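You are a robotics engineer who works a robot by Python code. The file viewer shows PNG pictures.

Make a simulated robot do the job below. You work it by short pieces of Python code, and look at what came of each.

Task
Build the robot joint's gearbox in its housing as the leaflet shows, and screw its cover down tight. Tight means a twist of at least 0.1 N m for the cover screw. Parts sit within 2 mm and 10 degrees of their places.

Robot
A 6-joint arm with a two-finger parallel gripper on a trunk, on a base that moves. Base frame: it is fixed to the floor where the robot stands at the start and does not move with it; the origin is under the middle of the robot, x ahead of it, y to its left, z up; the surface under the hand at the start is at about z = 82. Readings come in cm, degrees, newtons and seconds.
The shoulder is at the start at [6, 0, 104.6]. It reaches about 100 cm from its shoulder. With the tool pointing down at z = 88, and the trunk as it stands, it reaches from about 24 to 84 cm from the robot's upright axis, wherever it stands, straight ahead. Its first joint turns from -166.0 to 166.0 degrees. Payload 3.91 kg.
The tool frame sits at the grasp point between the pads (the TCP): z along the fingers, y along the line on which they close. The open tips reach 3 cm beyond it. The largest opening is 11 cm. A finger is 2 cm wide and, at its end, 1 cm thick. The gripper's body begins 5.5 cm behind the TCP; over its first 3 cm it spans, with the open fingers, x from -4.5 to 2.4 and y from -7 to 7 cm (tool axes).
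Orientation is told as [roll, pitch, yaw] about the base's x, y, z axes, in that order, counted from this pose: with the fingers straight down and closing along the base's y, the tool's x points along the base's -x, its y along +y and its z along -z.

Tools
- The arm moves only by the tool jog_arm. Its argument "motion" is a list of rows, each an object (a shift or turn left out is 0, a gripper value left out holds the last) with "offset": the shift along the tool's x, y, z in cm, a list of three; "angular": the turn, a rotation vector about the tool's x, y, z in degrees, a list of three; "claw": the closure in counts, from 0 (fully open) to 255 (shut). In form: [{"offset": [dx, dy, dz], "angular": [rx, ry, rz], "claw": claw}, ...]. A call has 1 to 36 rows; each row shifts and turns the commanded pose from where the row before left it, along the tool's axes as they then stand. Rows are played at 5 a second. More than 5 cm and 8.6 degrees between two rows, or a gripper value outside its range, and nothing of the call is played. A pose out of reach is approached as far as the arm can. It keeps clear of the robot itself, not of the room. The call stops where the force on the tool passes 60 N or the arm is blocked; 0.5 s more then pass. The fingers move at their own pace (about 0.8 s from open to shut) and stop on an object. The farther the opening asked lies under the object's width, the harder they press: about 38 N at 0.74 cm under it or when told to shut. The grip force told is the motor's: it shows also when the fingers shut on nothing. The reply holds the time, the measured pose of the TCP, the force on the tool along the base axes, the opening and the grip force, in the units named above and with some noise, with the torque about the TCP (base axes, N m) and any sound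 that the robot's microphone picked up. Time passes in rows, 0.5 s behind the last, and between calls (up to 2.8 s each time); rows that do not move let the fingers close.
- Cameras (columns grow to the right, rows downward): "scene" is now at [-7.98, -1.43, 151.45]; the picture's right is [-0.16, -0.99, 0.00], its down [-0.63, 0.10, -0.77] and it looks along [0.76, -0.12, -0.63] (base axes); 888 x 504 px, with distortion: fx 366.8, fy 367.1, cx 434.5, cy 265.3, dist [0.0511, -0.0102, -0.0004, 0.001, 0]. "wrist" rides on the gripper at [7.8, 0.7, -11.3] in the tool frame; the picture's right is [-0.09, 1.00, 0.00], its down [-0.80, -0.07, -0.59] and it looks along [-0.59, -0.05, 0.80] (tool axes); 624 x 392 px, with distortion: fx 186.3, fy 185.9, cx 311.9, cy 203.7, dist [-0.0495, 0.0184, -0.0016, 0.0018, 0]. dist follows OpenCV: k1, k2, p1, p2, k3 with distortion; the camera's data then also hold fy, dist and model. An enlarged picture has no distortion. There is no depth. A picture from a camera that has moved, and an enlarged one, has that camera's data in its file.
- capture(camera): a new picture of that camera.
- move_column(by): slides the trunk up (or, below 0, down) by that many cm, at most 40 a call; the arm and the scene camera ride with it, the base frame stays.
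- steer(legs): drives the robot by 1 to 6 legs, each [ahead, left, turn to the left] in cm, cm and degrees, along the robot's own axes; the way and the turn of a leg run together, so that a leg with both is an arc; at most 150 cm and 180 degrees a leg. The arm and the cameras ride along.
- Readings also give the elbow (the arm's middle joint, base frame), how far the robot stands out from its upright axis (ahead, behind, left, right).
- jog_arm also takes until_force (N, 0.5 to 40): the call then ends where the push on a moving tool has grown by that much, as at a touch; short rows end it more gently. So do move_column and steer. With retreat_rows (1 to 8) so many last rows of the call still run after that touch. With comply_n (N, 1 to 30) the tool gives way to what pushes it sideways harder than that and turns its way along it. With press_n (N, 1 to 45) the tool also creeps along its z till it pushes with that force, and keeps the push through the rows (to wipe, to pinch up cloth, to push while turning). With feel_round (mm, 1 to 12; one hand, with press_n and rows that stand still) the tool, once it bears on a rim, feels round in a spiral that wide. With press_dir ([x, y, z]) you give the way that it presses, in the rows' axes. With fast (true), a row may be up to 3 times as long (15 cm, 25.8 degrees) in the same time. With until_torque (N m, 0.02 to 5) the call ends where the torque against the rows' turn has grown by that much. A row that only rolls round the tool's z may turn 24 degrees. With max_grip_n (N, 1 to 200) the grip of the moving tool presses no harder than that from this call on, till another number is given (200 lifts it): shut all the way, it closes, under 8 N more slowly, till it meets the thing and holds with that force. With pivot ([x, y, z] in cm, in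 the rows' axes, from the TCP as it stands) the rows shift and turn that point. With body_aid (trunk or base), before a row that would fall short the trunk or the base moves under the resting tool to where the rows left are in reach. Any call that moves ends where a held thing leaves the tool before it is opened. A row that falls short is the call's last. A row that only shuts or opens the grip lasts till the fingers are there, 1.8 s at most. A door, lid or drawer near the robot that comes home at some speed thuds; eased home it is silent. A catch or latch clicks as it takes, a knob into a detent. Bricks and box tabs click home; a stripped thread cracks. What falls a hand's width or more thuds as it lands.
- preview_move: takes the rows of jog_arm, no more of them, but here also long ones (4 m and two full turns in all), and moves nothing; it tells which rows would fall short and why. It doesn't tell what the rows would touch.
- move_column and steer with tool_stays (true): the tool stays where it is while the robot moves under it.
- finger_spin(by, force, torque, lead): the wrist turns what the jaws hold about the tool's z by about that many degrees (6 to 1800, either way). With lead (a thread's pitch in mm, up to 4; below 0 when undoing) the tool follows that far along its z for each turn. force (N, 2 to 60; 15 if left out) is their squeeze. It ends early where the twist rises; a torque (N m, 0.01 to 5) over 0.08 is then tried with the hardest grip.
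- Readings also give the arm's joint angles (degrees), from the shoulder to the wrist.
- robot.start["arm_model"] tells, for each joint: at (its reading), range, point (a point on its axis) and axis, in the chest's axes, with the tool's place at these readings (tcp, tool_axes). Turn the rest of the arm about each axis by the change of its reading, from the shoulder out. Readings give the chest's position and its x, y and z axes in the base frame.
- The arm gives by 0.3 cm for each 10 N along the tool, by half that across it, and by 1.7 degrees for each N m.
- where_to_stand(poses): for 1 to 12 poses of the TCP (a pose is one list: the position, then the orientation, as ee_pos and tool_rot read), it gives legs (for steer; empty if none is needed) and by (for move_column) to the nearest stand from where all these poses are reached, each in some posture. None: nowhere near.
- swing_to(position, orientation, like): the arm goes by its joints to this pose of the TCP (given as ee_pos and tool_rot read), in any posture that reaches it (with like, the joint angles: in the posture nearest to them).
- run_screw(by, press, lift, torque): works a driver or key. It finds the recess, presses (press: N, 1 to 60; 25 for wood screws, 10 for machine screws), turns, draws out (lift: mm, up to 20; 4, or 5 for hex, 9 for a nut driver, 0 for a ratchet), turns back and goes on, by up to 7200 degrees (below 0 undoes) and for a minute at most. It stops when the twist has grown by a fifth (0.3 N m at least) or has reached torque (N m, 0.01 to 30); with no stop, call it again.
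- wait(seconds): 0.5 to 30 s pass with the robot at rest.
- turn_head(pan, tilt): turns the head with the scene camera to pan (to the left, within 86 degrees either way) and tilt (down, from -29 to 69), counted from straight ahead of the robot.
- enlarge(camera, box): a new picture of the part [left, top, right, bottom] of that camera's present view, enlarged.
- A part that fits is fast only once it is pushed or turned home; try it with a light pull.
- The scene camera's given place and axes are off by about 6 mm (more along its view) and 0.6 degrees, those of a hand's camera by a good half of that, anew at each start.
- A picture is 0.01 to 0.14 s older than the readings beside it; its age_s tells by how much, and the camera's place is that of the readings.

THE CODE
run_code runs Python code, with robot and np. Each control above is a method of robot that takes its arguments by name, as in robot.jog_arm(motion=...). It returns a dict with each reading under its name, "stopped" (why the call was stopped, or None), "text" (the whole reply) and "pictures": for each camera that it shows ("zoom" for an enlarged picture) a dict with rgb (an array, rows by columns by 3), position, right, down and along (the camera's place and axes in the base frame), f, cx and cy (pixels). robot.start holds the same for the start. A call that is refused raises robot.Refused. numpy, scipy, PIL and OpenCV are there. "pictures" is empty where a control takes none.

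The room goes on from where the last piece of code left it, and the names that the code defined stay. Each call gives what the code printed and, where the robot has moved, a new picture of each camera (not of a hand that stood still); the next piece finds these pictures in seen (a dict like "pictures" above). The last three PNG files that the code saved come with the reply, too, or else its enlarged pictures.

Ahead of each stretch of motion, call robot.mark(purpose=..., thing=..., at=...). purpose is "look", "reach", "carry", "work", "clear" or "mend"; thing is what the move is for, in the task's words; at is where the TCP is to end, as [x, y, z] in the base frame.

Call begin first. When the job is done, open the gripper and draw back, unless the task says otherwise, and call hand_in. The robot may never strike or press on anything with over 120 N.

Request:
begin()

```text
The code runs in /workdir/runs/start0.
time_s: 0.0
ee_pos: [50.85, -1.86, 107.18]
tool_rot: [0.0, 0.0, -0.1]
ft_force: [0.0, 0.1, 0.1]
torque: [0.02, 0.01, -0.03]
width: 11.0
gripper_force: 0.0
joint angles: [-6.0, 23.9, 0.0, 88.2, 0.0, 67.8, 6.0]
elbow: [19.01, 1.31, 145.72]
trunk travel left (down, up): [-46.1, 7.9]
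robot x, y, heading: [-0.15, 0.12, -0.1]
stands out: [55.4, 28.0, 28.0, 28.0]
chest position: [0.09, -0.04, 104.7]
chest axes: [[1.0, 0.0, -0.0009], [0.0, 1.0, -0.0001], [0.0009, 0.0001, 1.0]]
head pan, tilt: [-9.2, 39.3]
at 0 s; pictures: scene, wrist
```

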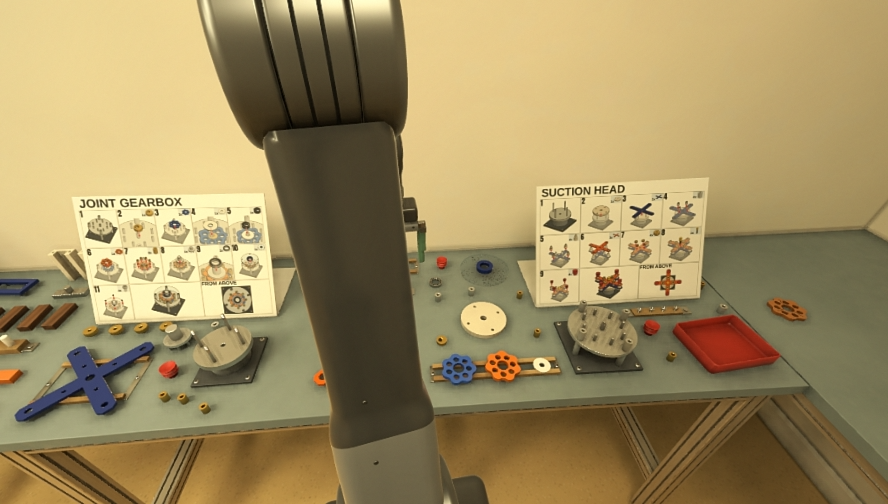

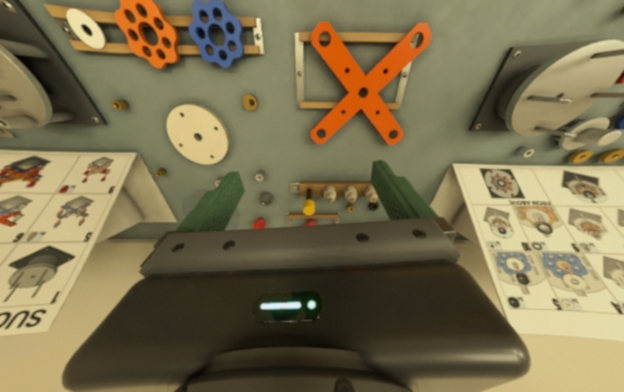

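```python
print(robot.start.keys())
print(robot.start['arm_model'])
for k,v in robot.start['pictures'].items():
    print(k,{a:b for a,b in v.items() if a!='rgb'})
from PIL import Image
r=robot.enlarge(camera='scene',box=[60,185,290,330])
print(r['text'])
print({a:b for a,b in r['pictures']['zoom'].items() if a!='rgb'}, r['pictures']['zoom']['rgb'].shape)
```

```text
dict_keys(['stopped', 'text', 'time_s', 'ee_pos', 'tool_rot', 'ft_force', 'torque', 'width', 'gripper_force', 'joint angles', 'elbow', 'trunk travel left (down, up)', 'robot x, y, heading', 'stands out', 'chest position', 'chest axes', 'head pan, tilt', 'pictures', 'arm_model'])
{'at': [-5.99, 23.94, 0.0, 88.24, 0.0, 67.82, 5.98], 'range': [[-164.0, 164.0], [-84.0, 118.0], [0.0, 0.0], [2.0, 152.0], [-164.0, 164.0], [-115.0, 115.0], [-172.0, 172.0]], 'point': [[5.93, 0.0, -17.98], [5.91, -0.01, 0.02], [11.11, 0.54, 11.81], [18.68, 1.34, 41.36], [27.42, 2.25, 32.39], [50.65, -1.86, 23.17], [50.66, -1.86, 16.17]], 'axis': [[0.0009, 0.0001, -1.0], [-0.1043, 0.9945, 0.0], [0.0, 0.0, 0.0], [-0.1043, 0.9945, 0.0], [0.9213, 0.0966, -0.3767], [-0.1043, 0.9945, -0.0001], [0.0009, 0.0, -1.0]], 'slides': [False, False, False, False, False, False, False], 'tcp': [50.67, -1.86, 2.67], 'tool_axes': [[-1.0, -0.0001, -0.0009], [-0.0001, 1.0, 0.0], [0.0009, 0.0, -1.0]]}
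scene {'position': array([ -7.98,  -1.43, 151.45]), 'right': array([-1.601e-01, -9.871e-01,  2.000e-04]), 'down': array([-0.626 ,  0.1014, -0.7732]), 'along': array([ 0.7632, -0.1239, -0.6341]), 'f': 366.8, 'cx': 434.5, 'cy': 265.3, 'fy': 367.1, 'dist': array([ 0.0511, -0.0102, -0.0004,  0.001 ,  0.    ]), 'model': 'radial', 'age_s': 0.046}
wrist {'position': array([ 43.09,  -1.18, 118.53]), 'right': array([8.820e-02, 9.961e-01, 2.000e-04]), 'down': array([ 0.8021, -0.0712,  0.593 ]), 'along': array([ 0.5907, -0.0522, -0.8052]), 'f': 186.3, 'cx': 311.9, 'cy': 203.7, 'fy': 185.9, 'dist': array([-0.0495,  0.0184, -0.0016,  0.0018,  0.    ]), 'model': 'radial', 'age_s': 0.025}
3.52 times; it has an f, cx and cy of its own
{'position': array([ -7.98,  -1.43, 151.45]), 'right': array([-1.601e-01, -9.871e-01,  2.000e-04]), 'down': array([-0.626 ,  0.1014, -0.7732]), 'along': array([ 0.7632, -0.1239, -0.6341]), 'f': 1289.6, 'cx': 1330.5, 'cy': 279.2, 'age_s': 0.046} (505, 888, 3)
at 0 s; pictures: 002_zoom.png
```

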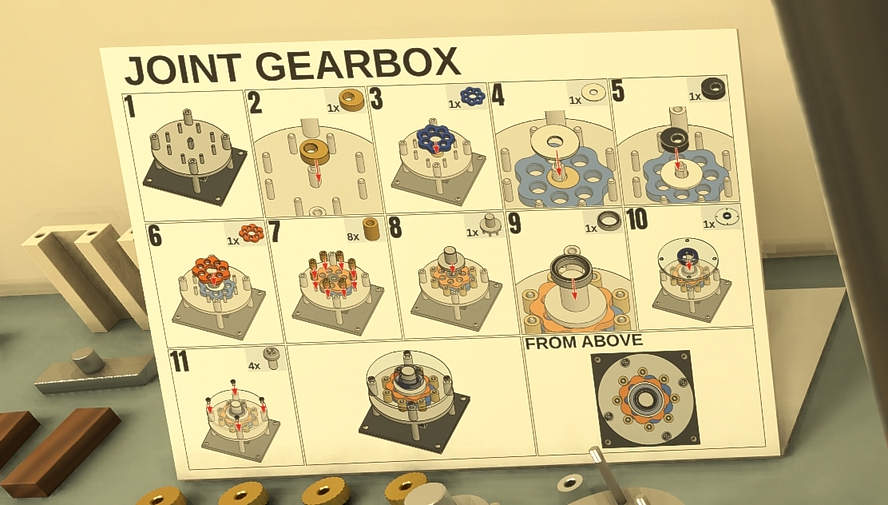

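```python
import cv2
def Z(cam,box,name=None):
    r=robot.enlarge(camera=cam,box=box)
    p=r['pictures']['zoom']
    if name: Image.fromarray(p['rgb']).save(name)
    return p
z1=Z('scene',[70,202,180,258],'a.png')
z2=Z('scene',[160,202,275,258],'b.png')
z3=Z('scene',[75,240,190,296],'c.png')
```

```text
at 0 s; pictures: a.png, b.png, c.png
```

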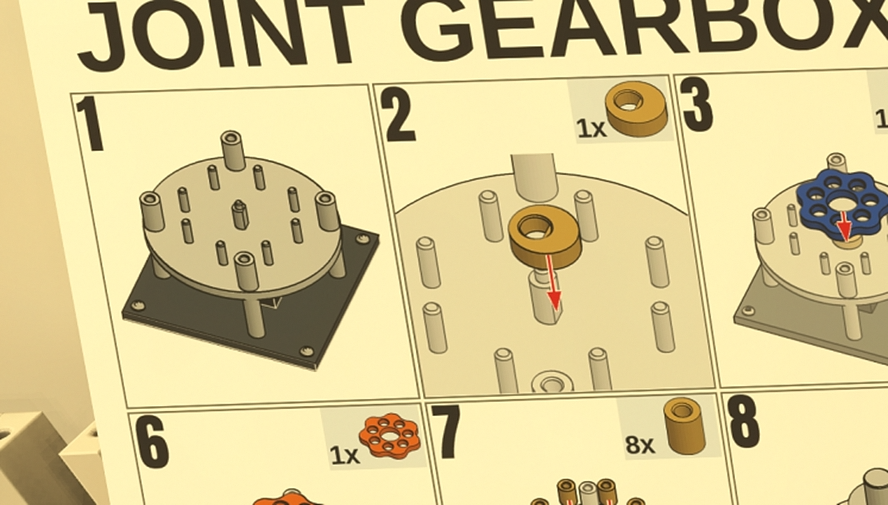

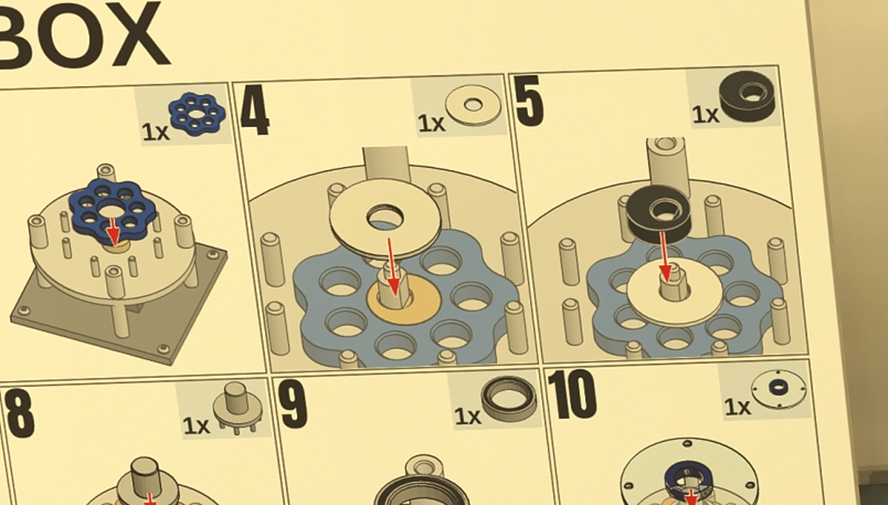

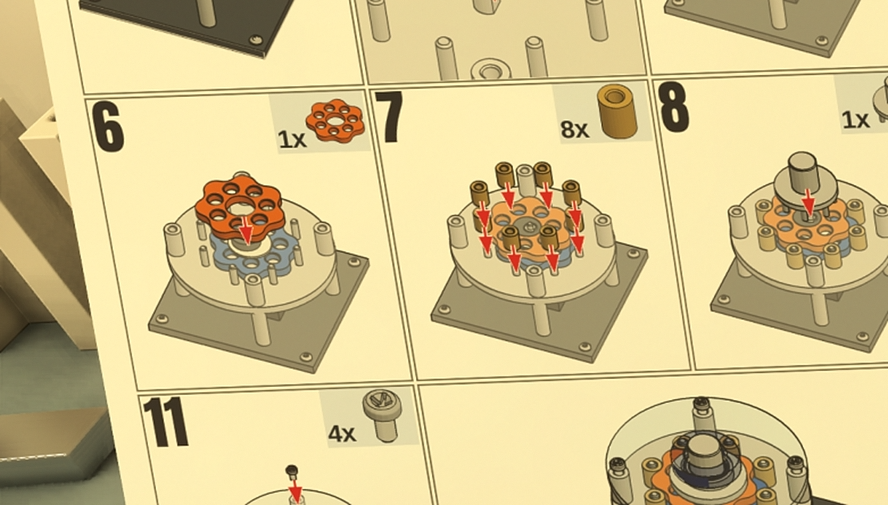

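```python
z1=Z('scene',[165,238,280,294],'a.png')
z2=Z('scene',[85,275,200,328],'b.png')
z3=Z('scene',[175,272,280,325],'c.png')
```

```text
at 0 s; pictures: a.png, b.png, c.png
```

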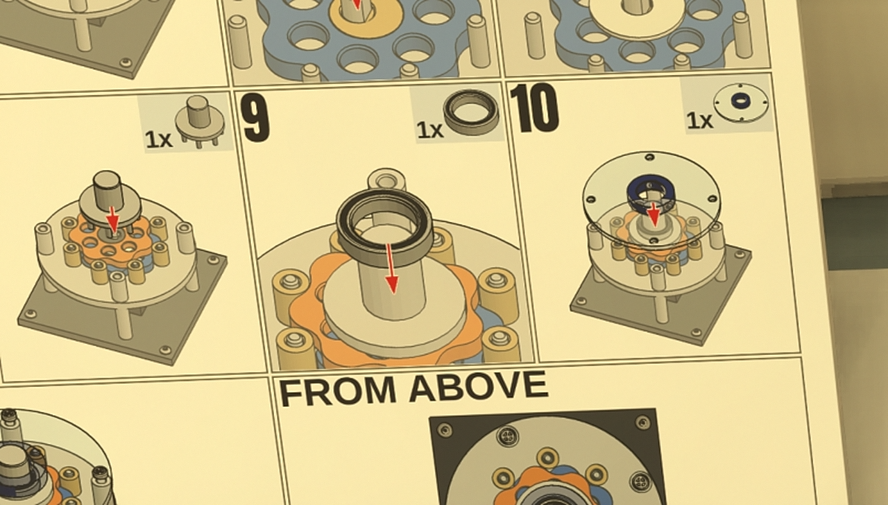

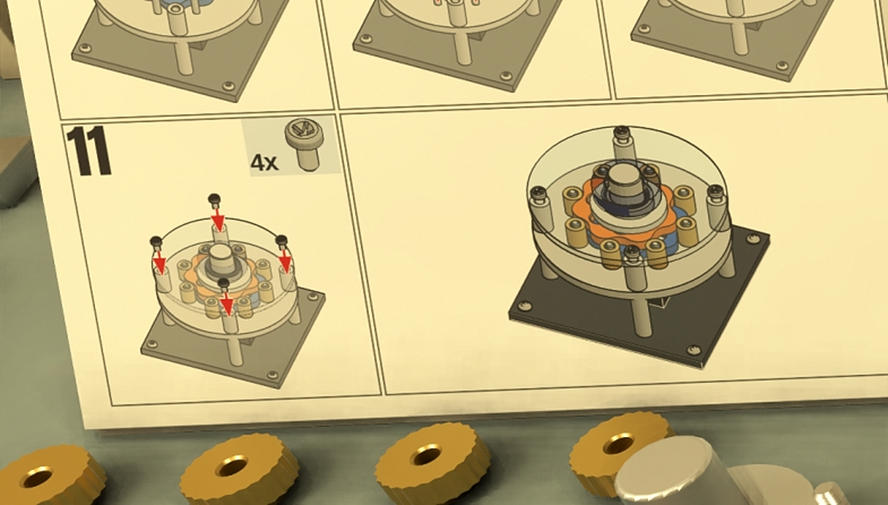

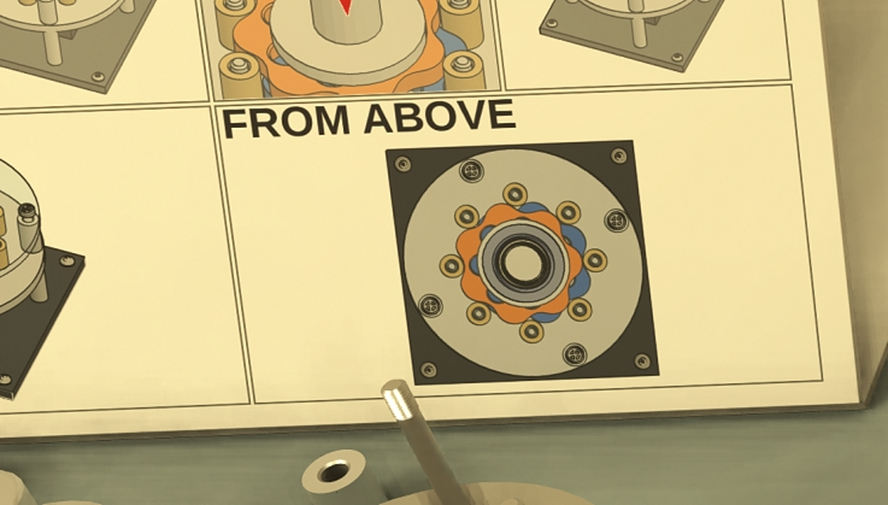

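```python
z1=Z('scene',[0,270,290,435],'a.png')
z2=Z('scene',[400,240,620,400],'b.png')
z3=Z('scene',[540,270,830,410],'c.png')
```

```text
at 0 s; pictures: a.png, b.png, c.png
```

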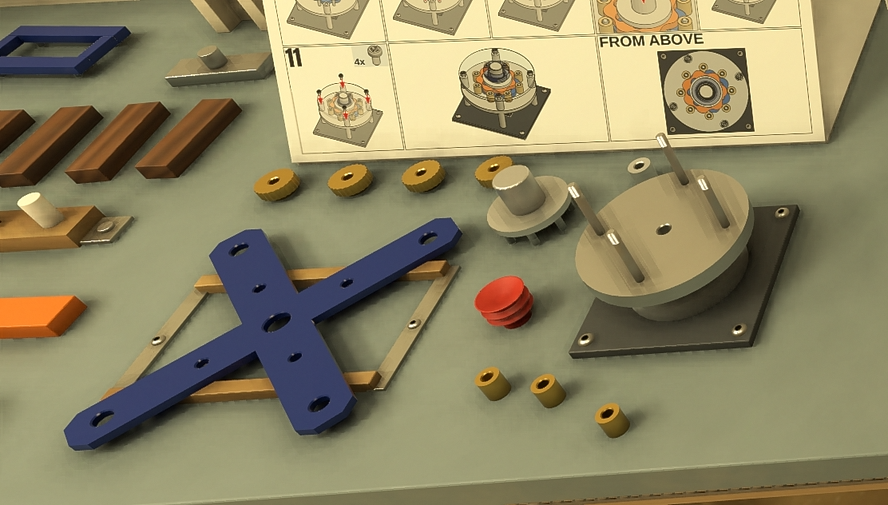

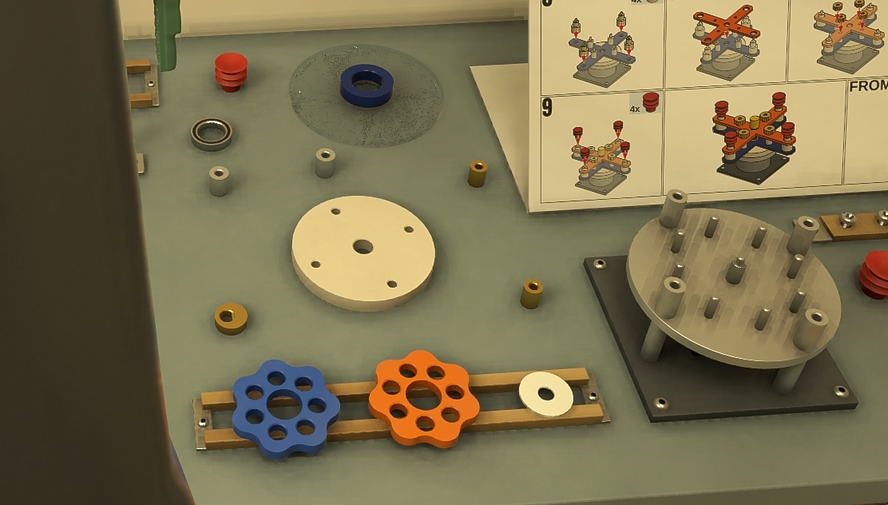

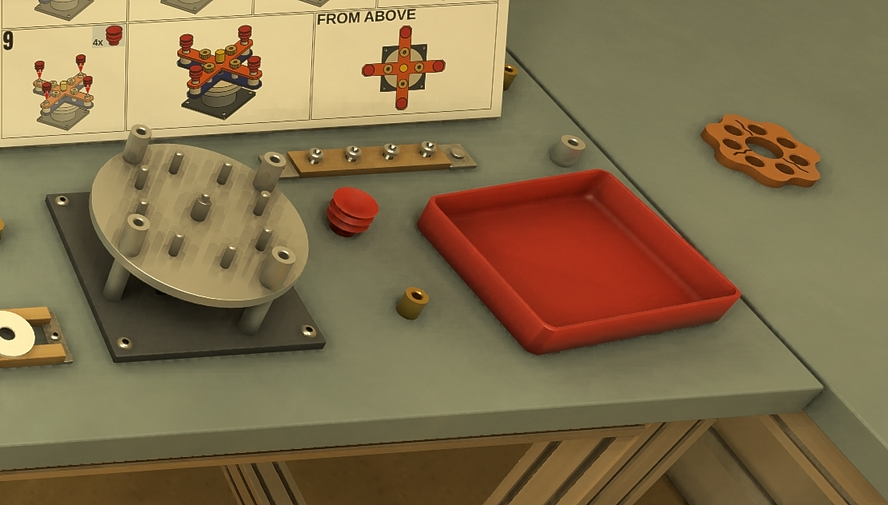

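```python
z1=Z('wrist',[200,130,420,260],'a.png')
z2=Z('wrist',[0,0,312,196],'b.png')
z3=Z('wrist',[312,0,624,196],'c.png')
```

```text
at 0 s; pictures: a.png, b.png, c.png
```

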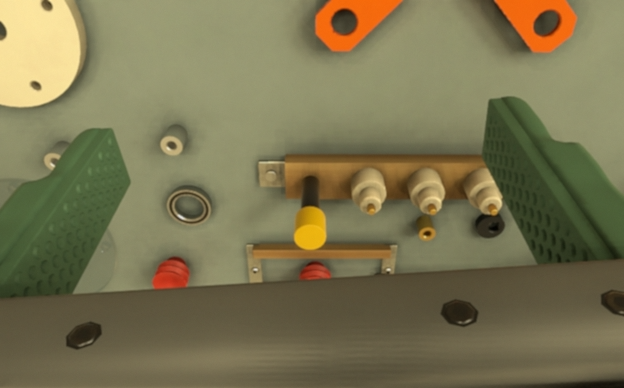

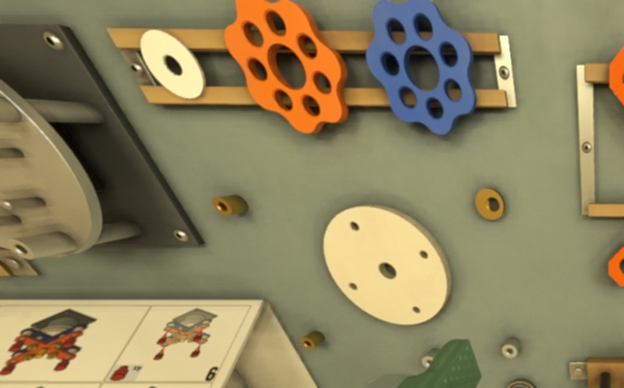

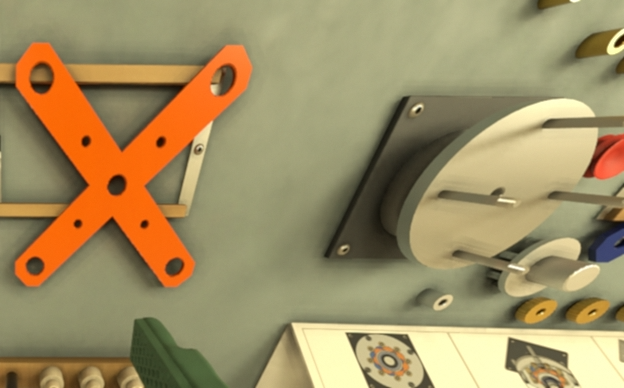

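```python
z1=Z('scene',[540,295,688,380],'a.png')
z2=Z('scene',[420,320,568,404],'b.png')
z3=Z('scene',[400,240,548,324],'c.png')
```

```text
at 0 s; pictures: a.png, b.png, c.png
```

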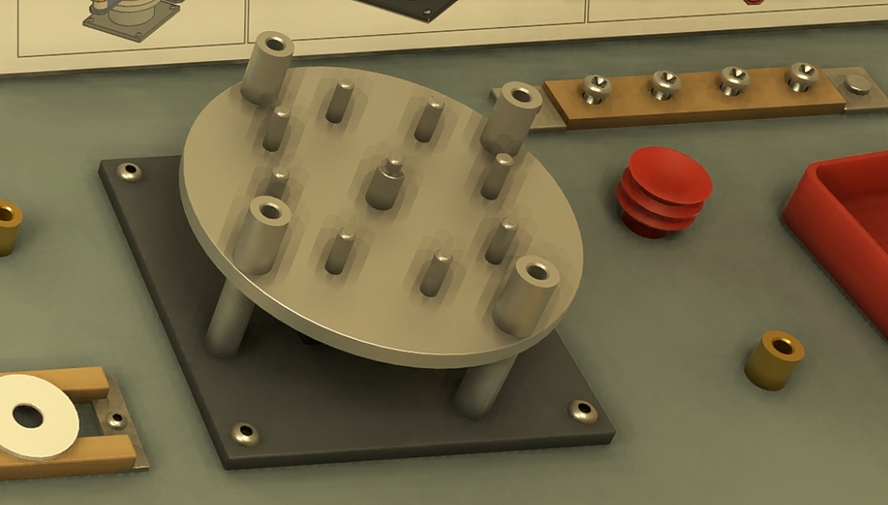

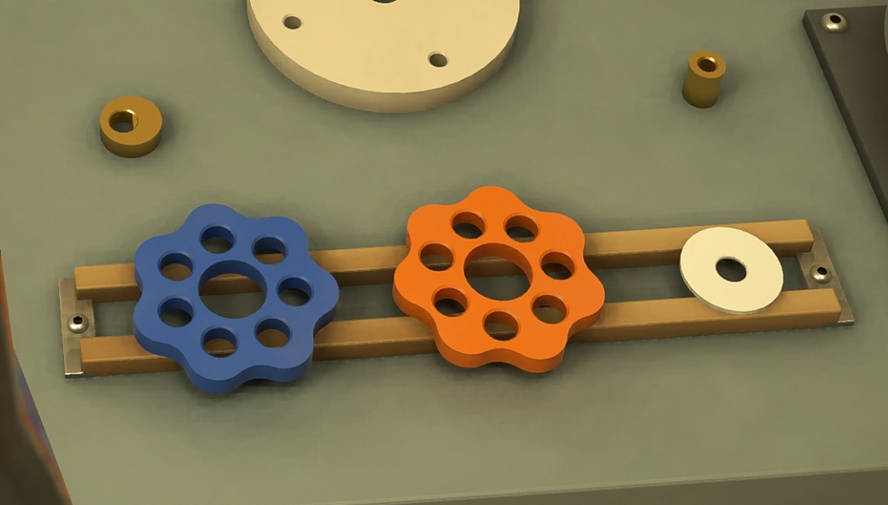

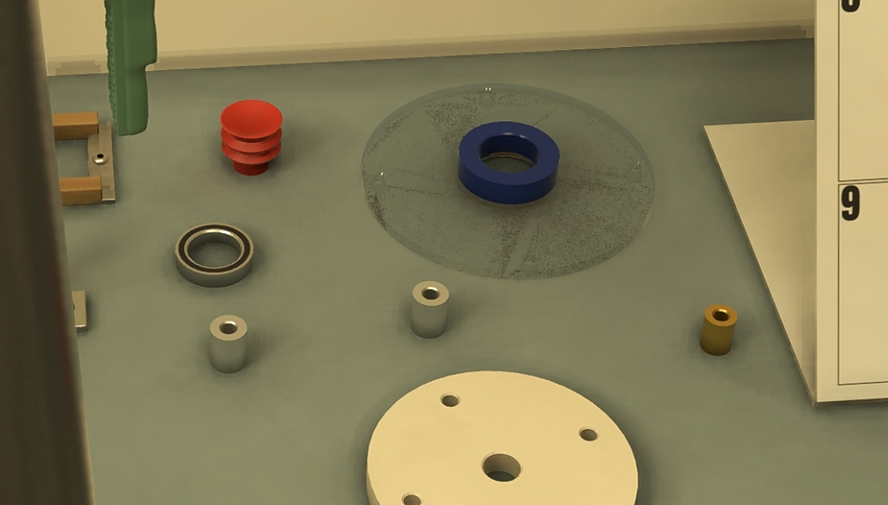

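```python
from scipy.spatial.transform import Rotation as Rot
S0=robot.start['pictures']['scene']; W0=robot.start['pictures']['wrist']
def ray(p,u,v):
    if 'dist' in p:
        K=np.array([[p['f'],0,p['cx']],[0,p.get('fy',p['f']),p['cy']],[0,0,1]])
        x,y=cv2.undistortPointsIter(np.array([[[u,v]]],float),K,np.array(p['dist']),None,None,(3,50,1e-9))[0,0]
    else:
        x=(u-p['cx'])/p['f']; y=(v-p['cy'])/p['f']
    d=np.array(p['right'])*x+np.array(p['down'])*y+np.array(p['along'])
    return np.array(p['position'],float),d/np.linalg.norm(d)
def onz(p,u,v,z):
    o,d=ray(p,u,v); return o+d*(z-o[2])/d[2]
def proj(p,X):
    X=np.atleast_2d(X)-np.array(p['position'])
    c=np.stack([X@np.array(p['right']),X@np.array(p['down']),X@np.array(p['along'])],1)
    K=np.array([[p['f'],0,p['cx']],[0,p.get('fy',p['f']),p['cy']],[0,0,1]])
    uv,_=cv2.projectPoints(c,np.zeros(3),np.zeros(3),K,np.array(p.get('dist',np.zeros(5))))
    return uv[:,0,:]
def tri(obs):
    A=np.zeros((3,3));b=np.zeros(3)
    rs=[ray(*o) for o in obs]
    for o,d in rs:
        M=np.eye(3)-np.outer(d,d);A+=M;b+=M@o
    X=np.linalg.solve(A,b)
    return X,[round(float(np.linalg.norm(np.cross(X-o,d))),2) for o,d in rs]
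np.set_printoptions(precision=2,suppress=True,linewidth=150)
for n,(u,v,z) in dict(cam=(442,340,83),blue=(459,368,84),orange=(503,365,84),washer=(542,365,83.5),housing=(603,328,89),flange=(176,328,86),r1=(163,395,83.5),r2=(183,397,83.5),r3=(204,405,83.5),r4=(537,331,83.5),r5=(519,293,83.5),r6=(672,353,83.5),r7=(704,284,83.5),bear=(435,282,83),cover=(484,265,83.5),screws=(660,309,83.5),tray=(727,343,82),edge=(500,400,82),edge2=(805,388,82),edge3=(10,443,82),back=(500,248,82)).items():
    print(n,onz(S0,u,v,z))
robot.mark(purpose='look',thing='screwdriver and gearbox parts',at=[50.85,-1.86,107.18])
r=robot.turn_head(pan=45,tilt=38)
print(r['text'])
SL=robot.capture(camera='scene')['pictures']['scene']
Image.fromarray(SL['rgb']).save('a.png')
```

```text
cam [ 46.77 -12.11  83.  ]
blue [ 37.92 -14.23  84.  ]
orange [ 37.18 -23.81  84.  ]
washer [ 36.22 -32.36  83.5 ]
housing [ 39.79 -46.73  89.  ]
flange [57.92 47.8  86.  ]
r1 [42.06 45.6  83.5 ]
r2 [40.89 41.58 83.5 ]
r3 [38.33 36.97 83.5 ]
r4 [ 45.5  -34.89  83.5 ]
r5 [ 58.71 -35.09  83.5 ]
r6 [ 35.01 -61.89  83.5 ]
r7 [ 54.39 -84.87  83.5 ]
bear [ 67.14 -13.77  83.  ]
cover [ 71.63 -29.    83.5 ]
screws [ 47.68 -67.77  83.5 ]
tray [ 36.73 -77.33  82.  ]
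edge [ 30.48 -21.28  82.  ]
edge2 [ 24.13 -83.79  82.  ]
edge3 [37.62 69.51 82.  ]
back [ 80.8  -36.81  82.  ]
time_s: 1.6
ee_pos: [50.84, -1.83, 107.18]
tool_rot: [0.0, 0.1, -0.1]
ft_force: [0.0, 0.7, 0.9]
torque: [-0.02, 0.03, -0.01]
width: 11.0
gripper_force: 0.2
joint angles: [-6.0, 24.0, 0.0, 88.2, 0.0, 67.9, 6.0]
elbow: [18.93, 1.4, 145.98]
trunk travel left (down, up): [-46.1, 7.9]
robot x, y, heading: [-0.15, 0.12, -0.1]
stands out: [55.4, 28.0, 28.0, 28.0]
chest position: [0.09, -0.04, 104.7]
chest axes: [[1.0, 0.0, -0.0009], [0.0, 1.0, -0.0001], [0.0009, 0.0001, 1.0]]
head pan, tilt: [45.0, 38.0]
at 2 s; pictures: scene, wrist, a.png
```

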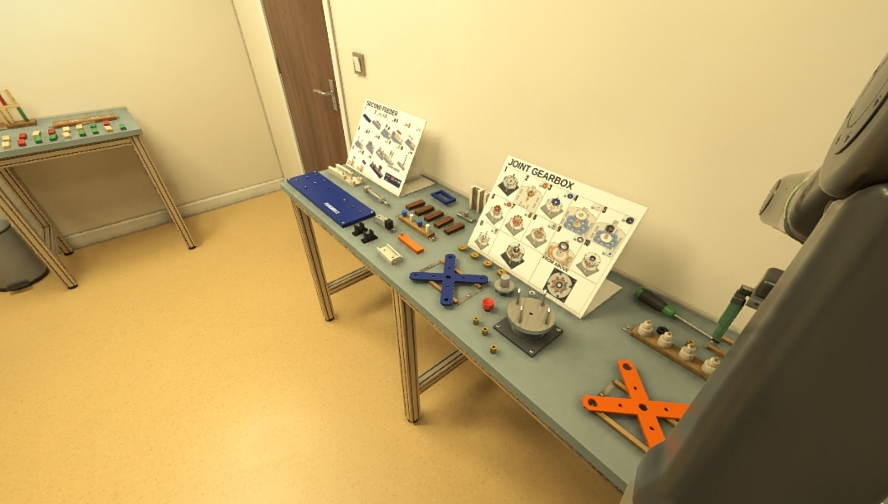

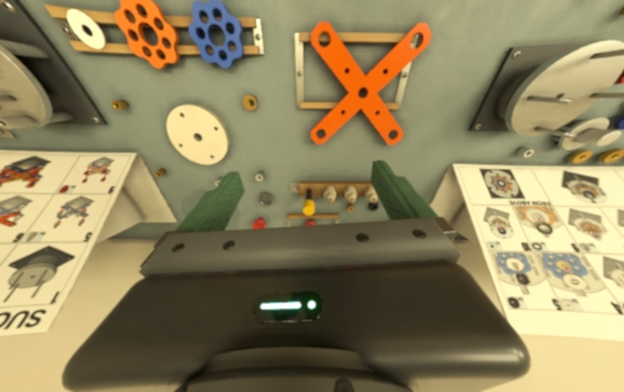

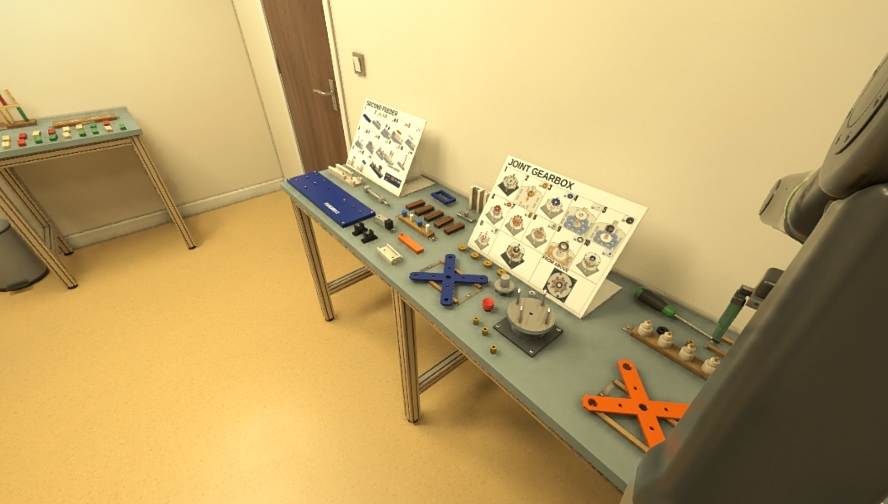

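```python
zL1=Z('scene',[610,275,758,385],'a.png')
zL2=Z('scene',[440,265,588,365],'b.png')
zL3=Z('scene',[280,160,500,285],'c.png')
print({a:b for a,b in SL.items() if a!='rgb'})
```

```text
{'position': array([-10.44,   6.45, 151.66]), 'right': array([ 0.71, -0.71, -0.  ]), 'down': array([-0.44, -0.44, -0.79]), 'along': array([ 0.56,  0.56, -0.62]), 'f': 366.8, 'cx': 434.5, 'cy': 265.3, 'fy': 367.1, 'dist': array([ 0.05, -0.01, -0.  ,  0.  ,  0.  ]), 'model': 'radial', 'age_s': 0.015}
at 2 s; pictures: a.png, b.png, c.png
```

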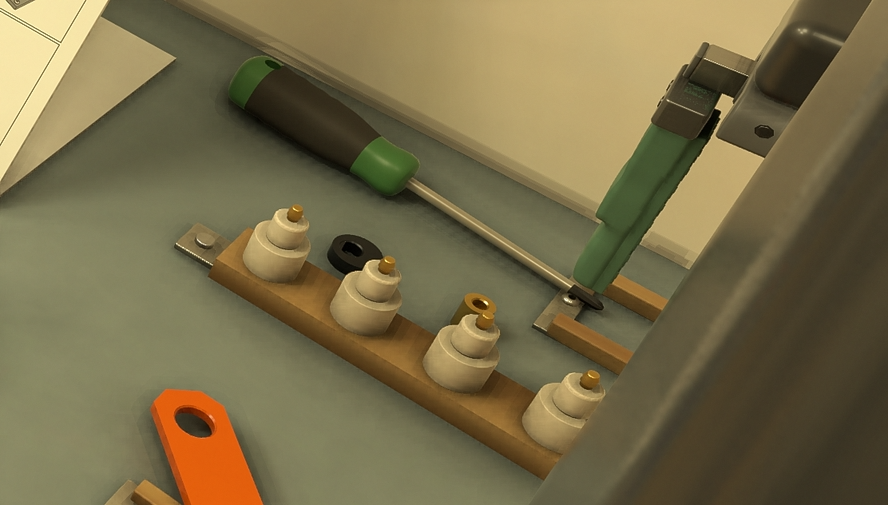

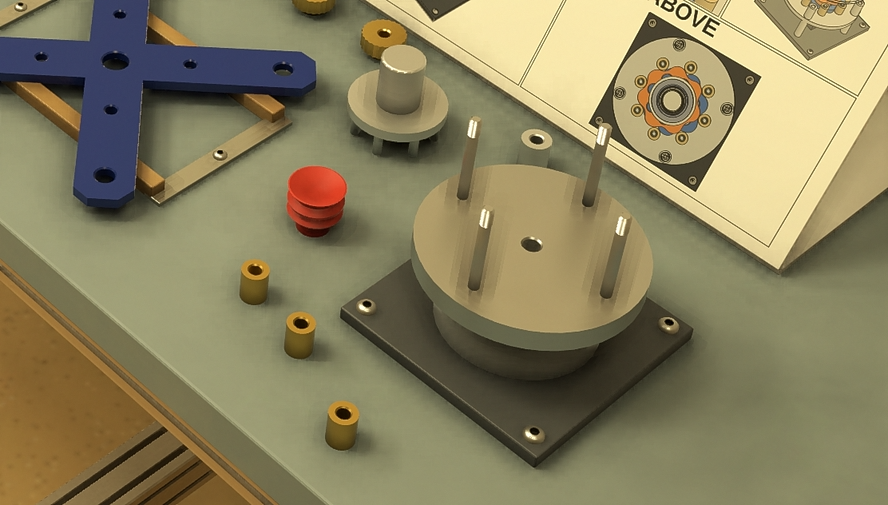

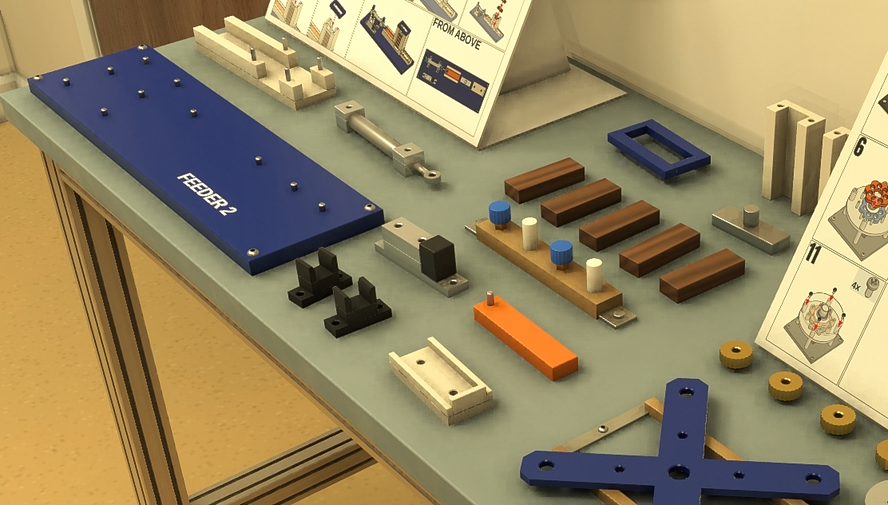

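```python
robot.mark(purpose='look',thing='gearbox housing and rollers',at=[50.85,-1.86,107.18])
r=robot.turn_head(pan=-45,tilt=42)
SR=robot.capture(camera='scene')['pictures']['scene']
print({a:b for a,b in SR.items() if a!='rgb'})
```

```text
{'position': array([-10.65,  -6.22, 151.05]), 'right': array([-0.71, -0.71,  0.  ]), 'down': array([-0.47,  0.47, -0.74]), 'along': array([ 0.53, -0.53, -0.67]), 'f': 366.8, 'cx': 434.5, 'cy': 265.3, 'fy': 367.1, 'dist': array([ 0.05, -0.01, -0.  ,  0.  ,  0.  ]), 'model': 'radial', 'age_s': 0.038}
at 4 s; pictures: scene, wrist
```

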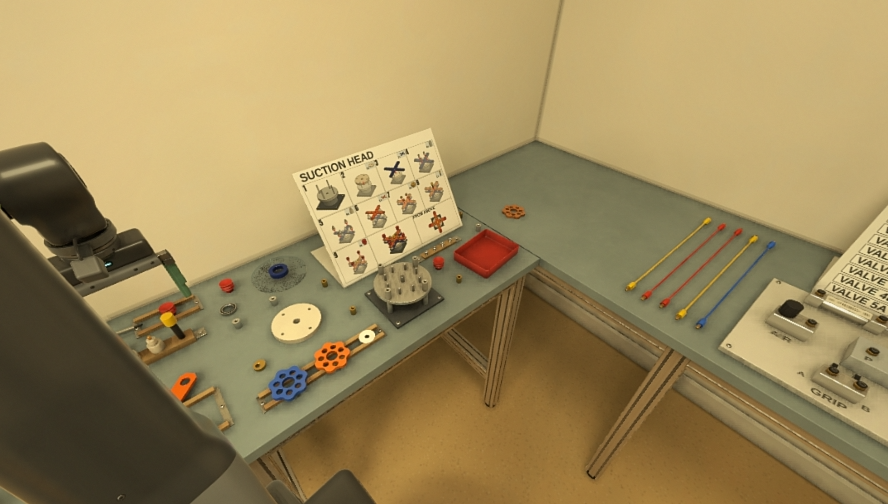

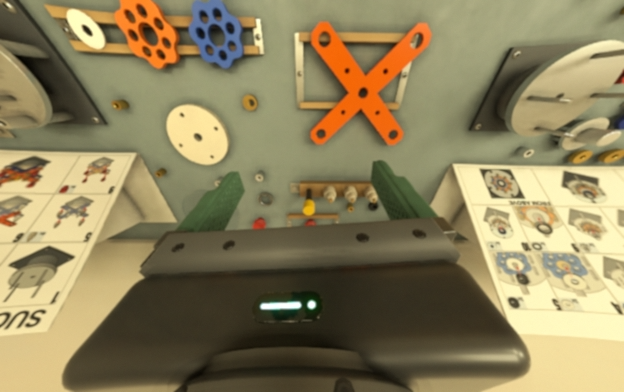

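```python
zR1=Z('scene',[330,245,478,329],'a.png')
zR2=Z('scene',[400,190,548,290],'b.png')
zR3=Z('scene',[100,255,320,380],'c.png')
```

```text
at 4 s; pictures: a.png, b.png, c.png
```

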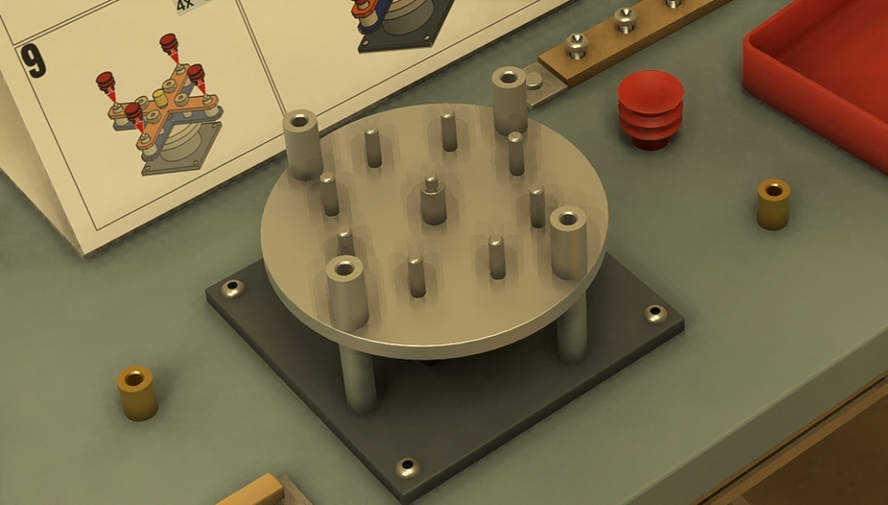

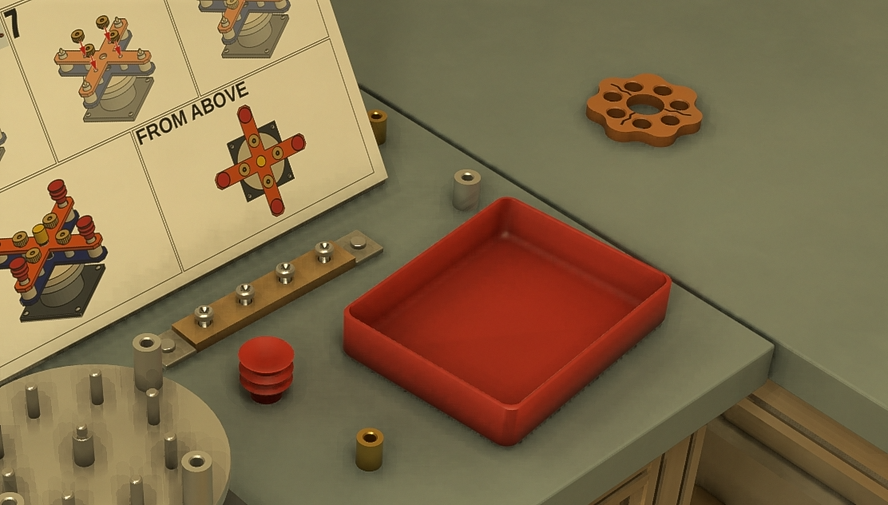

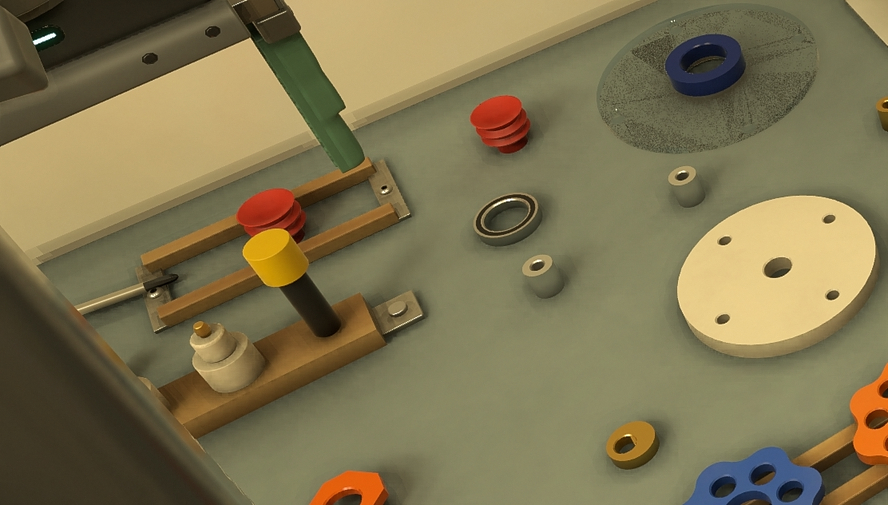

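```python
def crop(p,box,s=4,name=None):
    im=Image.fromarray(p['rgb']).crop(box); im=im.resize((im.width*s,im.height*s),Image.BICUBIC)
    if name: im.save(name)
    return im
crop(zR1,(370,150,500,250),7,'a.png')
zc=Z('scene',[200,335,348,419])
crop(zc,(280,120,440,230),6,'b.png')
for z in (88,89,90,91):
    P=np.array([onz(zR1,u,v,z) for u,v in [(299,120),(509,77),(567,218),(345,268)]])
    print(z,P.mean(0),np.linalg.norm(P-P.mean(0),axis=1),np.degrees(np.arctan2(*(P-P.mean(0))[:,[1,0]].T)))
for uv in [(232,286),(408,465),(656,311)]: print(onz(zR1,*uv,83))
print(onz(zR1,137,378,83.8),onz(zR1,774,189,83.8))
```

```text
88 [ 42.69 -48.01  88.  ] [6.54 6.57 6.49 6.56] [  17.77  -72.72 -162.32  107.68]
89 [ 41.84 -47.35  89.  ] [6.44 6.46 6.39 6.45] [  17.77  -72.72 -162.32  107.68]
90 [ 41.   -46.69  90.  ] [6.33 6.36 6.29 6.35] [  17.77  -72.72 -162.32  107.68]
91 [ 40.15 -46.03  91.  ] [6.23 6.26 6.18 6.25] [  17.77  -72.72 -162.32  107.68]
[ 47.34 -40.5   83.  ]
[ 34.66 -39.43  83.  ]
[ 33.56 -52.24  83.  ]
[ 45.26 -34.23  83.8 ] [ 34.51 -60.62  83.8 ]
at 4 s; pictures: a.png, b.png
```

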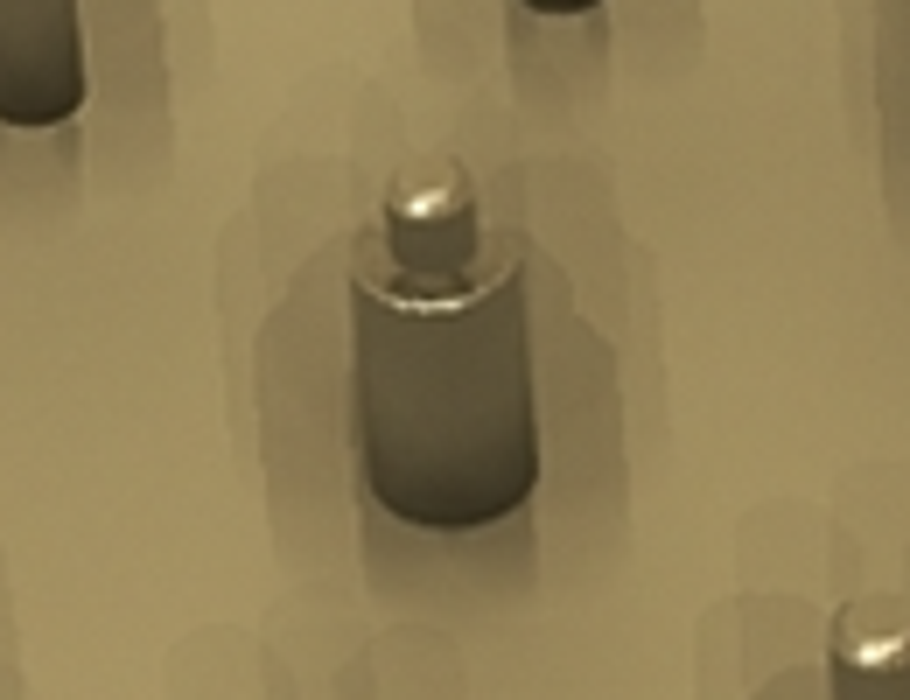

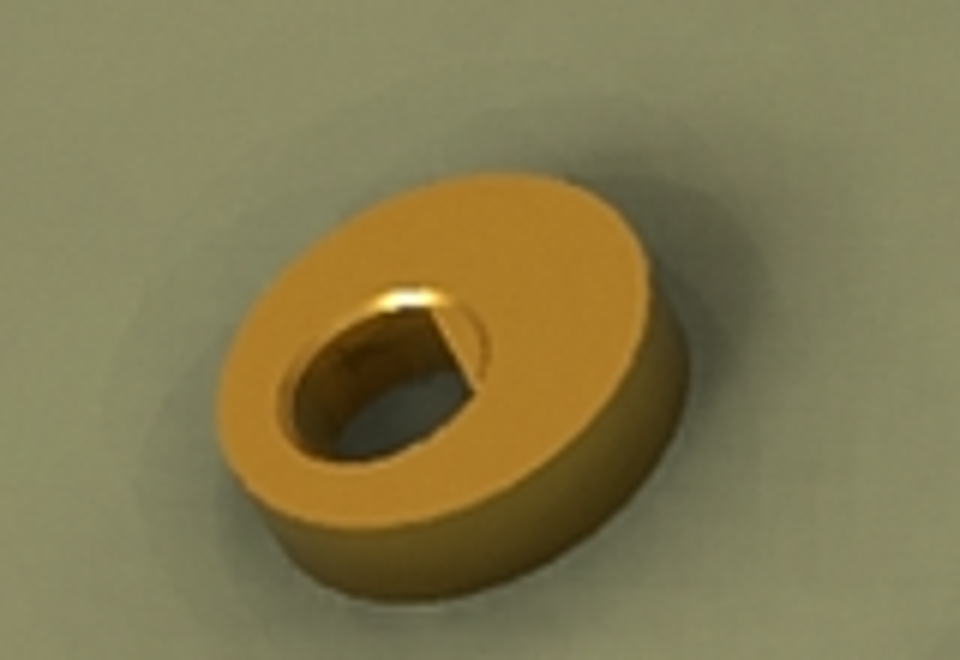

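```python
from scipy.optimize import least_squares
from scipy.ndimage import map_coordinates, gaussian_filter
from scipy.spatial.transform import Slerp
R0=np.diag([-1.,1,-1])
def Rt(yaw,pitch=0,roll=0): return Rot.from_euler('xyz',[roll,pitch,yaw],degrees=True).as_matrix()@R0
def Rof(r): return Rot.from_euler('xyz',r['tool_rot'],degrees=True).as_matrix()@R0
def rpy(R): return Rot.from_matrix(R@R0).as_euler('xyz',degrees=True)
def claw(w): return float(np.clip(255*(1-w/11.0),0,255))
class St: pass
st=St(); st.p=np.array([50.85,-1.86,107.18]); st.R=Rt(-0.05); st.w=11.0; st.r=r
def brief(r):
    print('t',r['time_s'],'pos',r['ee_pos'],'rot',r['tool_rot'],'F',r['ft_force'],'T',r['torque'],'w',r['width'],'g',r['gripper_force'],'stop',r['stopped'])
    ex=[l for l in r['text'].split('\n') if not l.startswith(('time_s','ee_pos','tool_rot','ft_force','torque','width','gripper_force','joint angles','elbow','trunk','robot x','stands','chest','head pan'))]
    if ex: print('   ',' | '.join(ex))
def mkrows(poses,p,R):
    rows=[]
    for (q,Q,w) in poses:
        row={'offset':[float(x) for x in R.T@(q-p)],'angular':[float(x) for x in Rot.from_matrix(R.T@Q).as_rotvec(degrees=True)]}
        if w is not None: row['claw']=claw(w)
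        rows.append(row); p,R=q,Q
    return rows
def path(p1,R1,via=(),w=None,v=4.6,a=8.0,wspan=(0.0,0.8),rspan=(0.0,1.0),rad=4.0,p0=None,Rs=None,w0=None,acc=1.6):
    p0=st.p if p0 is None else p0; Rs=st.R if Rs is None else Rs; w0=st.w if w0 is None else w0
    P=[np.array(p0,float)]+[np.array(x,float) for x in via]+[np.array(p1,float)]
    pts=[P[0]]
    for i in range(1,len(P)-1):
        d0=P[i-1]-P[i]; d1=P[i+1]-P[i]; l0=np.linalg.norm(d0); l1=np.linalg.norm(d1)
        r0=min(rad,l0*(0.9 if i==1 else 0.5)); r1=min(rad,l1*(0.9 if i==len(P)-2 else 0.5))
        A=P[i]+d0/l0*r0; B=P[i]+d1/l1*r1
        for t in np.linspace(0,1,15): pts.append((1-t)**2*A+2*t*(1-t)*P[i]+t*t*B)
    pts.append(P[-1]); pts=np.array(pts)
    s=np.r_[0,np.cumsum(np.linalg.norm(np.diff(pts,axis=0),axis=1))]; L=s[-1]
    rv=Rot.from_matrix(R1@Rs.T).as_rotvec(); ang=np.degrees(np.linalg.norm(rv))
    for n in range(1,200):
        k=max(1.0,min(v/acc,(n+1)/2))
        sp=np.array([min(1,(i+1)/k,(n-i)/k) for i in range(n)]); u=np.cumsum(sp)/sp.sum()
        ur=np.clip((u-rspan[0])/(rspan[1]-rspan[0]),0,1)
        if np.max(np.diff(np.r_[0,u]))*L<=v and np.max(np.diff(np.r_[0,ur]))*ang<=a: break
    out=[]
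    for ui,ri in zip(u,ur):
        q=np.array([np.interp(ui*L,s,pts[:,j]) for j in range(3)]) if L>1e-9 else P[-1]
        Q=Rot.from_rotvec(rv*ri).as_matrix()@Rs
        ww=None if w is None else w0+(w-w0)*float(np.clip((ui-wspan[0])/(wspan[1]-wspan[0]),0,1))
        out.append((q,Q,ww))
    return out
LOG=[]
def play(poses,quiet=False,**kw):
    for i in range(0,len(poses),36):
        ch=poses[i:i+36]
        r=robot.jog_arm(motion=mkrows(ch,st.p,st.R),**kw)
        st.r=r
        ws=[x[2] for x in ch if x[2] is not None]
        if ws: st.w=ws[-1]
        if r['stopped'] or 'press_n' in kw or 'comply_n' in kw:
            st.p=np.array(r['ee_pos'],float); st.R=Rof(r)
            if r['stopped']: break
        else:
            st.p,st.R=ch[-1][0].copy(),ch[-1][1].copy()
    LOG.append((st.p.copy(),rpy(st.R),r['ee_pos'],r['tool_rot'],r['ft_force'],r['stopped']))
    if not quiet:
        brief(r); print('    cmd',st.p,rpy(st.R),'err',np.array(r['ee_pos'])-st.p)
    return r
def go(p1,yaw=None,via=(),w=None,R=None,v=4.6,a=8.0,wspan=(0,0.8),rspan=(0,1),rad=4.0,**kw):
    R1=R if R is not None else (st.R if yaw is None else Rt(yaw))
    return play(path(p1,R1,via,w,v,a,wspan,rspan,rad),**kw)
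c=onz(zc,280+434/6,120+350/6,82.8); h=onz(zc,280+384/6,120+375/6,82.8)
print(c,h,np.linalg.norm(c-h),np.degrees(np.arctan2(*(c-h)[[1,0]])))
f1=onz(zc,280+432/6,120+310/6,82.8); f2=onz(zc,280+474/6,120+390/6,82.8); print(np.degrees(np.arctan2(*(f1-f2)[[1,0]]))-90)
print(onz(zL1,352,247,82.8), onz(zL1,480,303,83.8))
print(onz(zL2,255,269,83.8),onz(zL2,301,322,83.8),onz(zL2,343,412,83.8),onz(zL2,402,58,87))
print(tri([(S0,442,339),(zc,280+434/6,120+350/6),(W0,250,103)]))
print(tri([(S0,537,331),(zR1,137,378),(W0,117,105)]))
```

```text
[ 47.03 -11.42  82.8 ] [ 47.08 -11.13  82.8 ] 0.2910660578785059 -99.1023908642444
-96.14635263042794
[73.18 11.35 82.8 ] [72.6   5.24 83.8 ]
[42.88 45.   83.8 ] [41.75 41.15 83.8 ] [38.79 36.29 83.8 ] [58.1  47.66 87.  ]
(array([ 46.7 , -11.83,  83.41]), [0.26, 0.48, 0.23])
(array([ 44.73, -34.18,  84.48]), [0.21, 0.22, 0.03])
at 4 s; pictures: none, as the robot has not moved
```

```python
PICS={}
def snap(name,cam='wrist',box=None,save=None):
    if box is None: p=robot.capture(camera=cam)['pictures'][cam]
    else: p=robot.enlarge(camera=cam,box=[int(round(b)) for b in box])['pictures']['zoom']
    p['cam']=cam; p['ee']=np.array(st.r['ee_pos'],float); p['Ree']=Rof(st.r); p['cmdp']=st.p.copy(); p['cmdR']=st.R.copy(); p['width']=st.r['width']
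    PICS[name]=p
    if save: Image.fromarray(p['rgb']).save(save)
    return p
def zoomat(name,X,cam='wrist',k=6,save=None,full=None):
    full=full or snap('_full',cam)
    H,W=full['rgb'].shape[:2]
    u,v=proj(full,X)[0]; w,h=W/k,H/k
    u=np.clip(u,w/2,W-w/2); v=np.clip(v,h/2,H-h/2)
    return snap(name,cam,[u-w/2,v-h/2,u+w/2,v+h/2],save)
# start-pose pictures for calibration
snap('s0_full')
zoomat('s0_cam',[46.9,-11.7,82.8])
zoomat('s0_blue',[38,-14,84]); zoomat('s0_or',[37.2,-23.6,84]); zoomat('s0_plate',[54,-25,83]); zoomat('s0_cross',[46,4,84])
robot.mark(purpose='reach',thing='brass cam',at=[46.9,-11.7,85.2])
r=go([46.9,-11.7,91.0],yaw=-33,via=[[46.9,-11.7,98]],w=4.5)
snap('s1_full')
zoomat('s1_cam',[46.9,-11.7,82.8],save='a.png')
zoomat('s1_tips',st.p+[0,0,-3],k=3,save='b.png')
```

```text
t 6.0 pos [46.69, -11.71, 90.97] rot [0.2, 0.1, -32.8] F [0.6, 0.6, -0.3] T [0.01, 0.01, 0.05] w 4.55 g 0.1 stop None
    joints allow a turn about the tool's z of: [140.0, -190.0]
    cmd [ 46.9 -11.7  91. ] [  0.   0. -33.] err [-0.21 -0.01 -0.03]
at 6 s; pictures: scene, wrist, a.png, b.png
```

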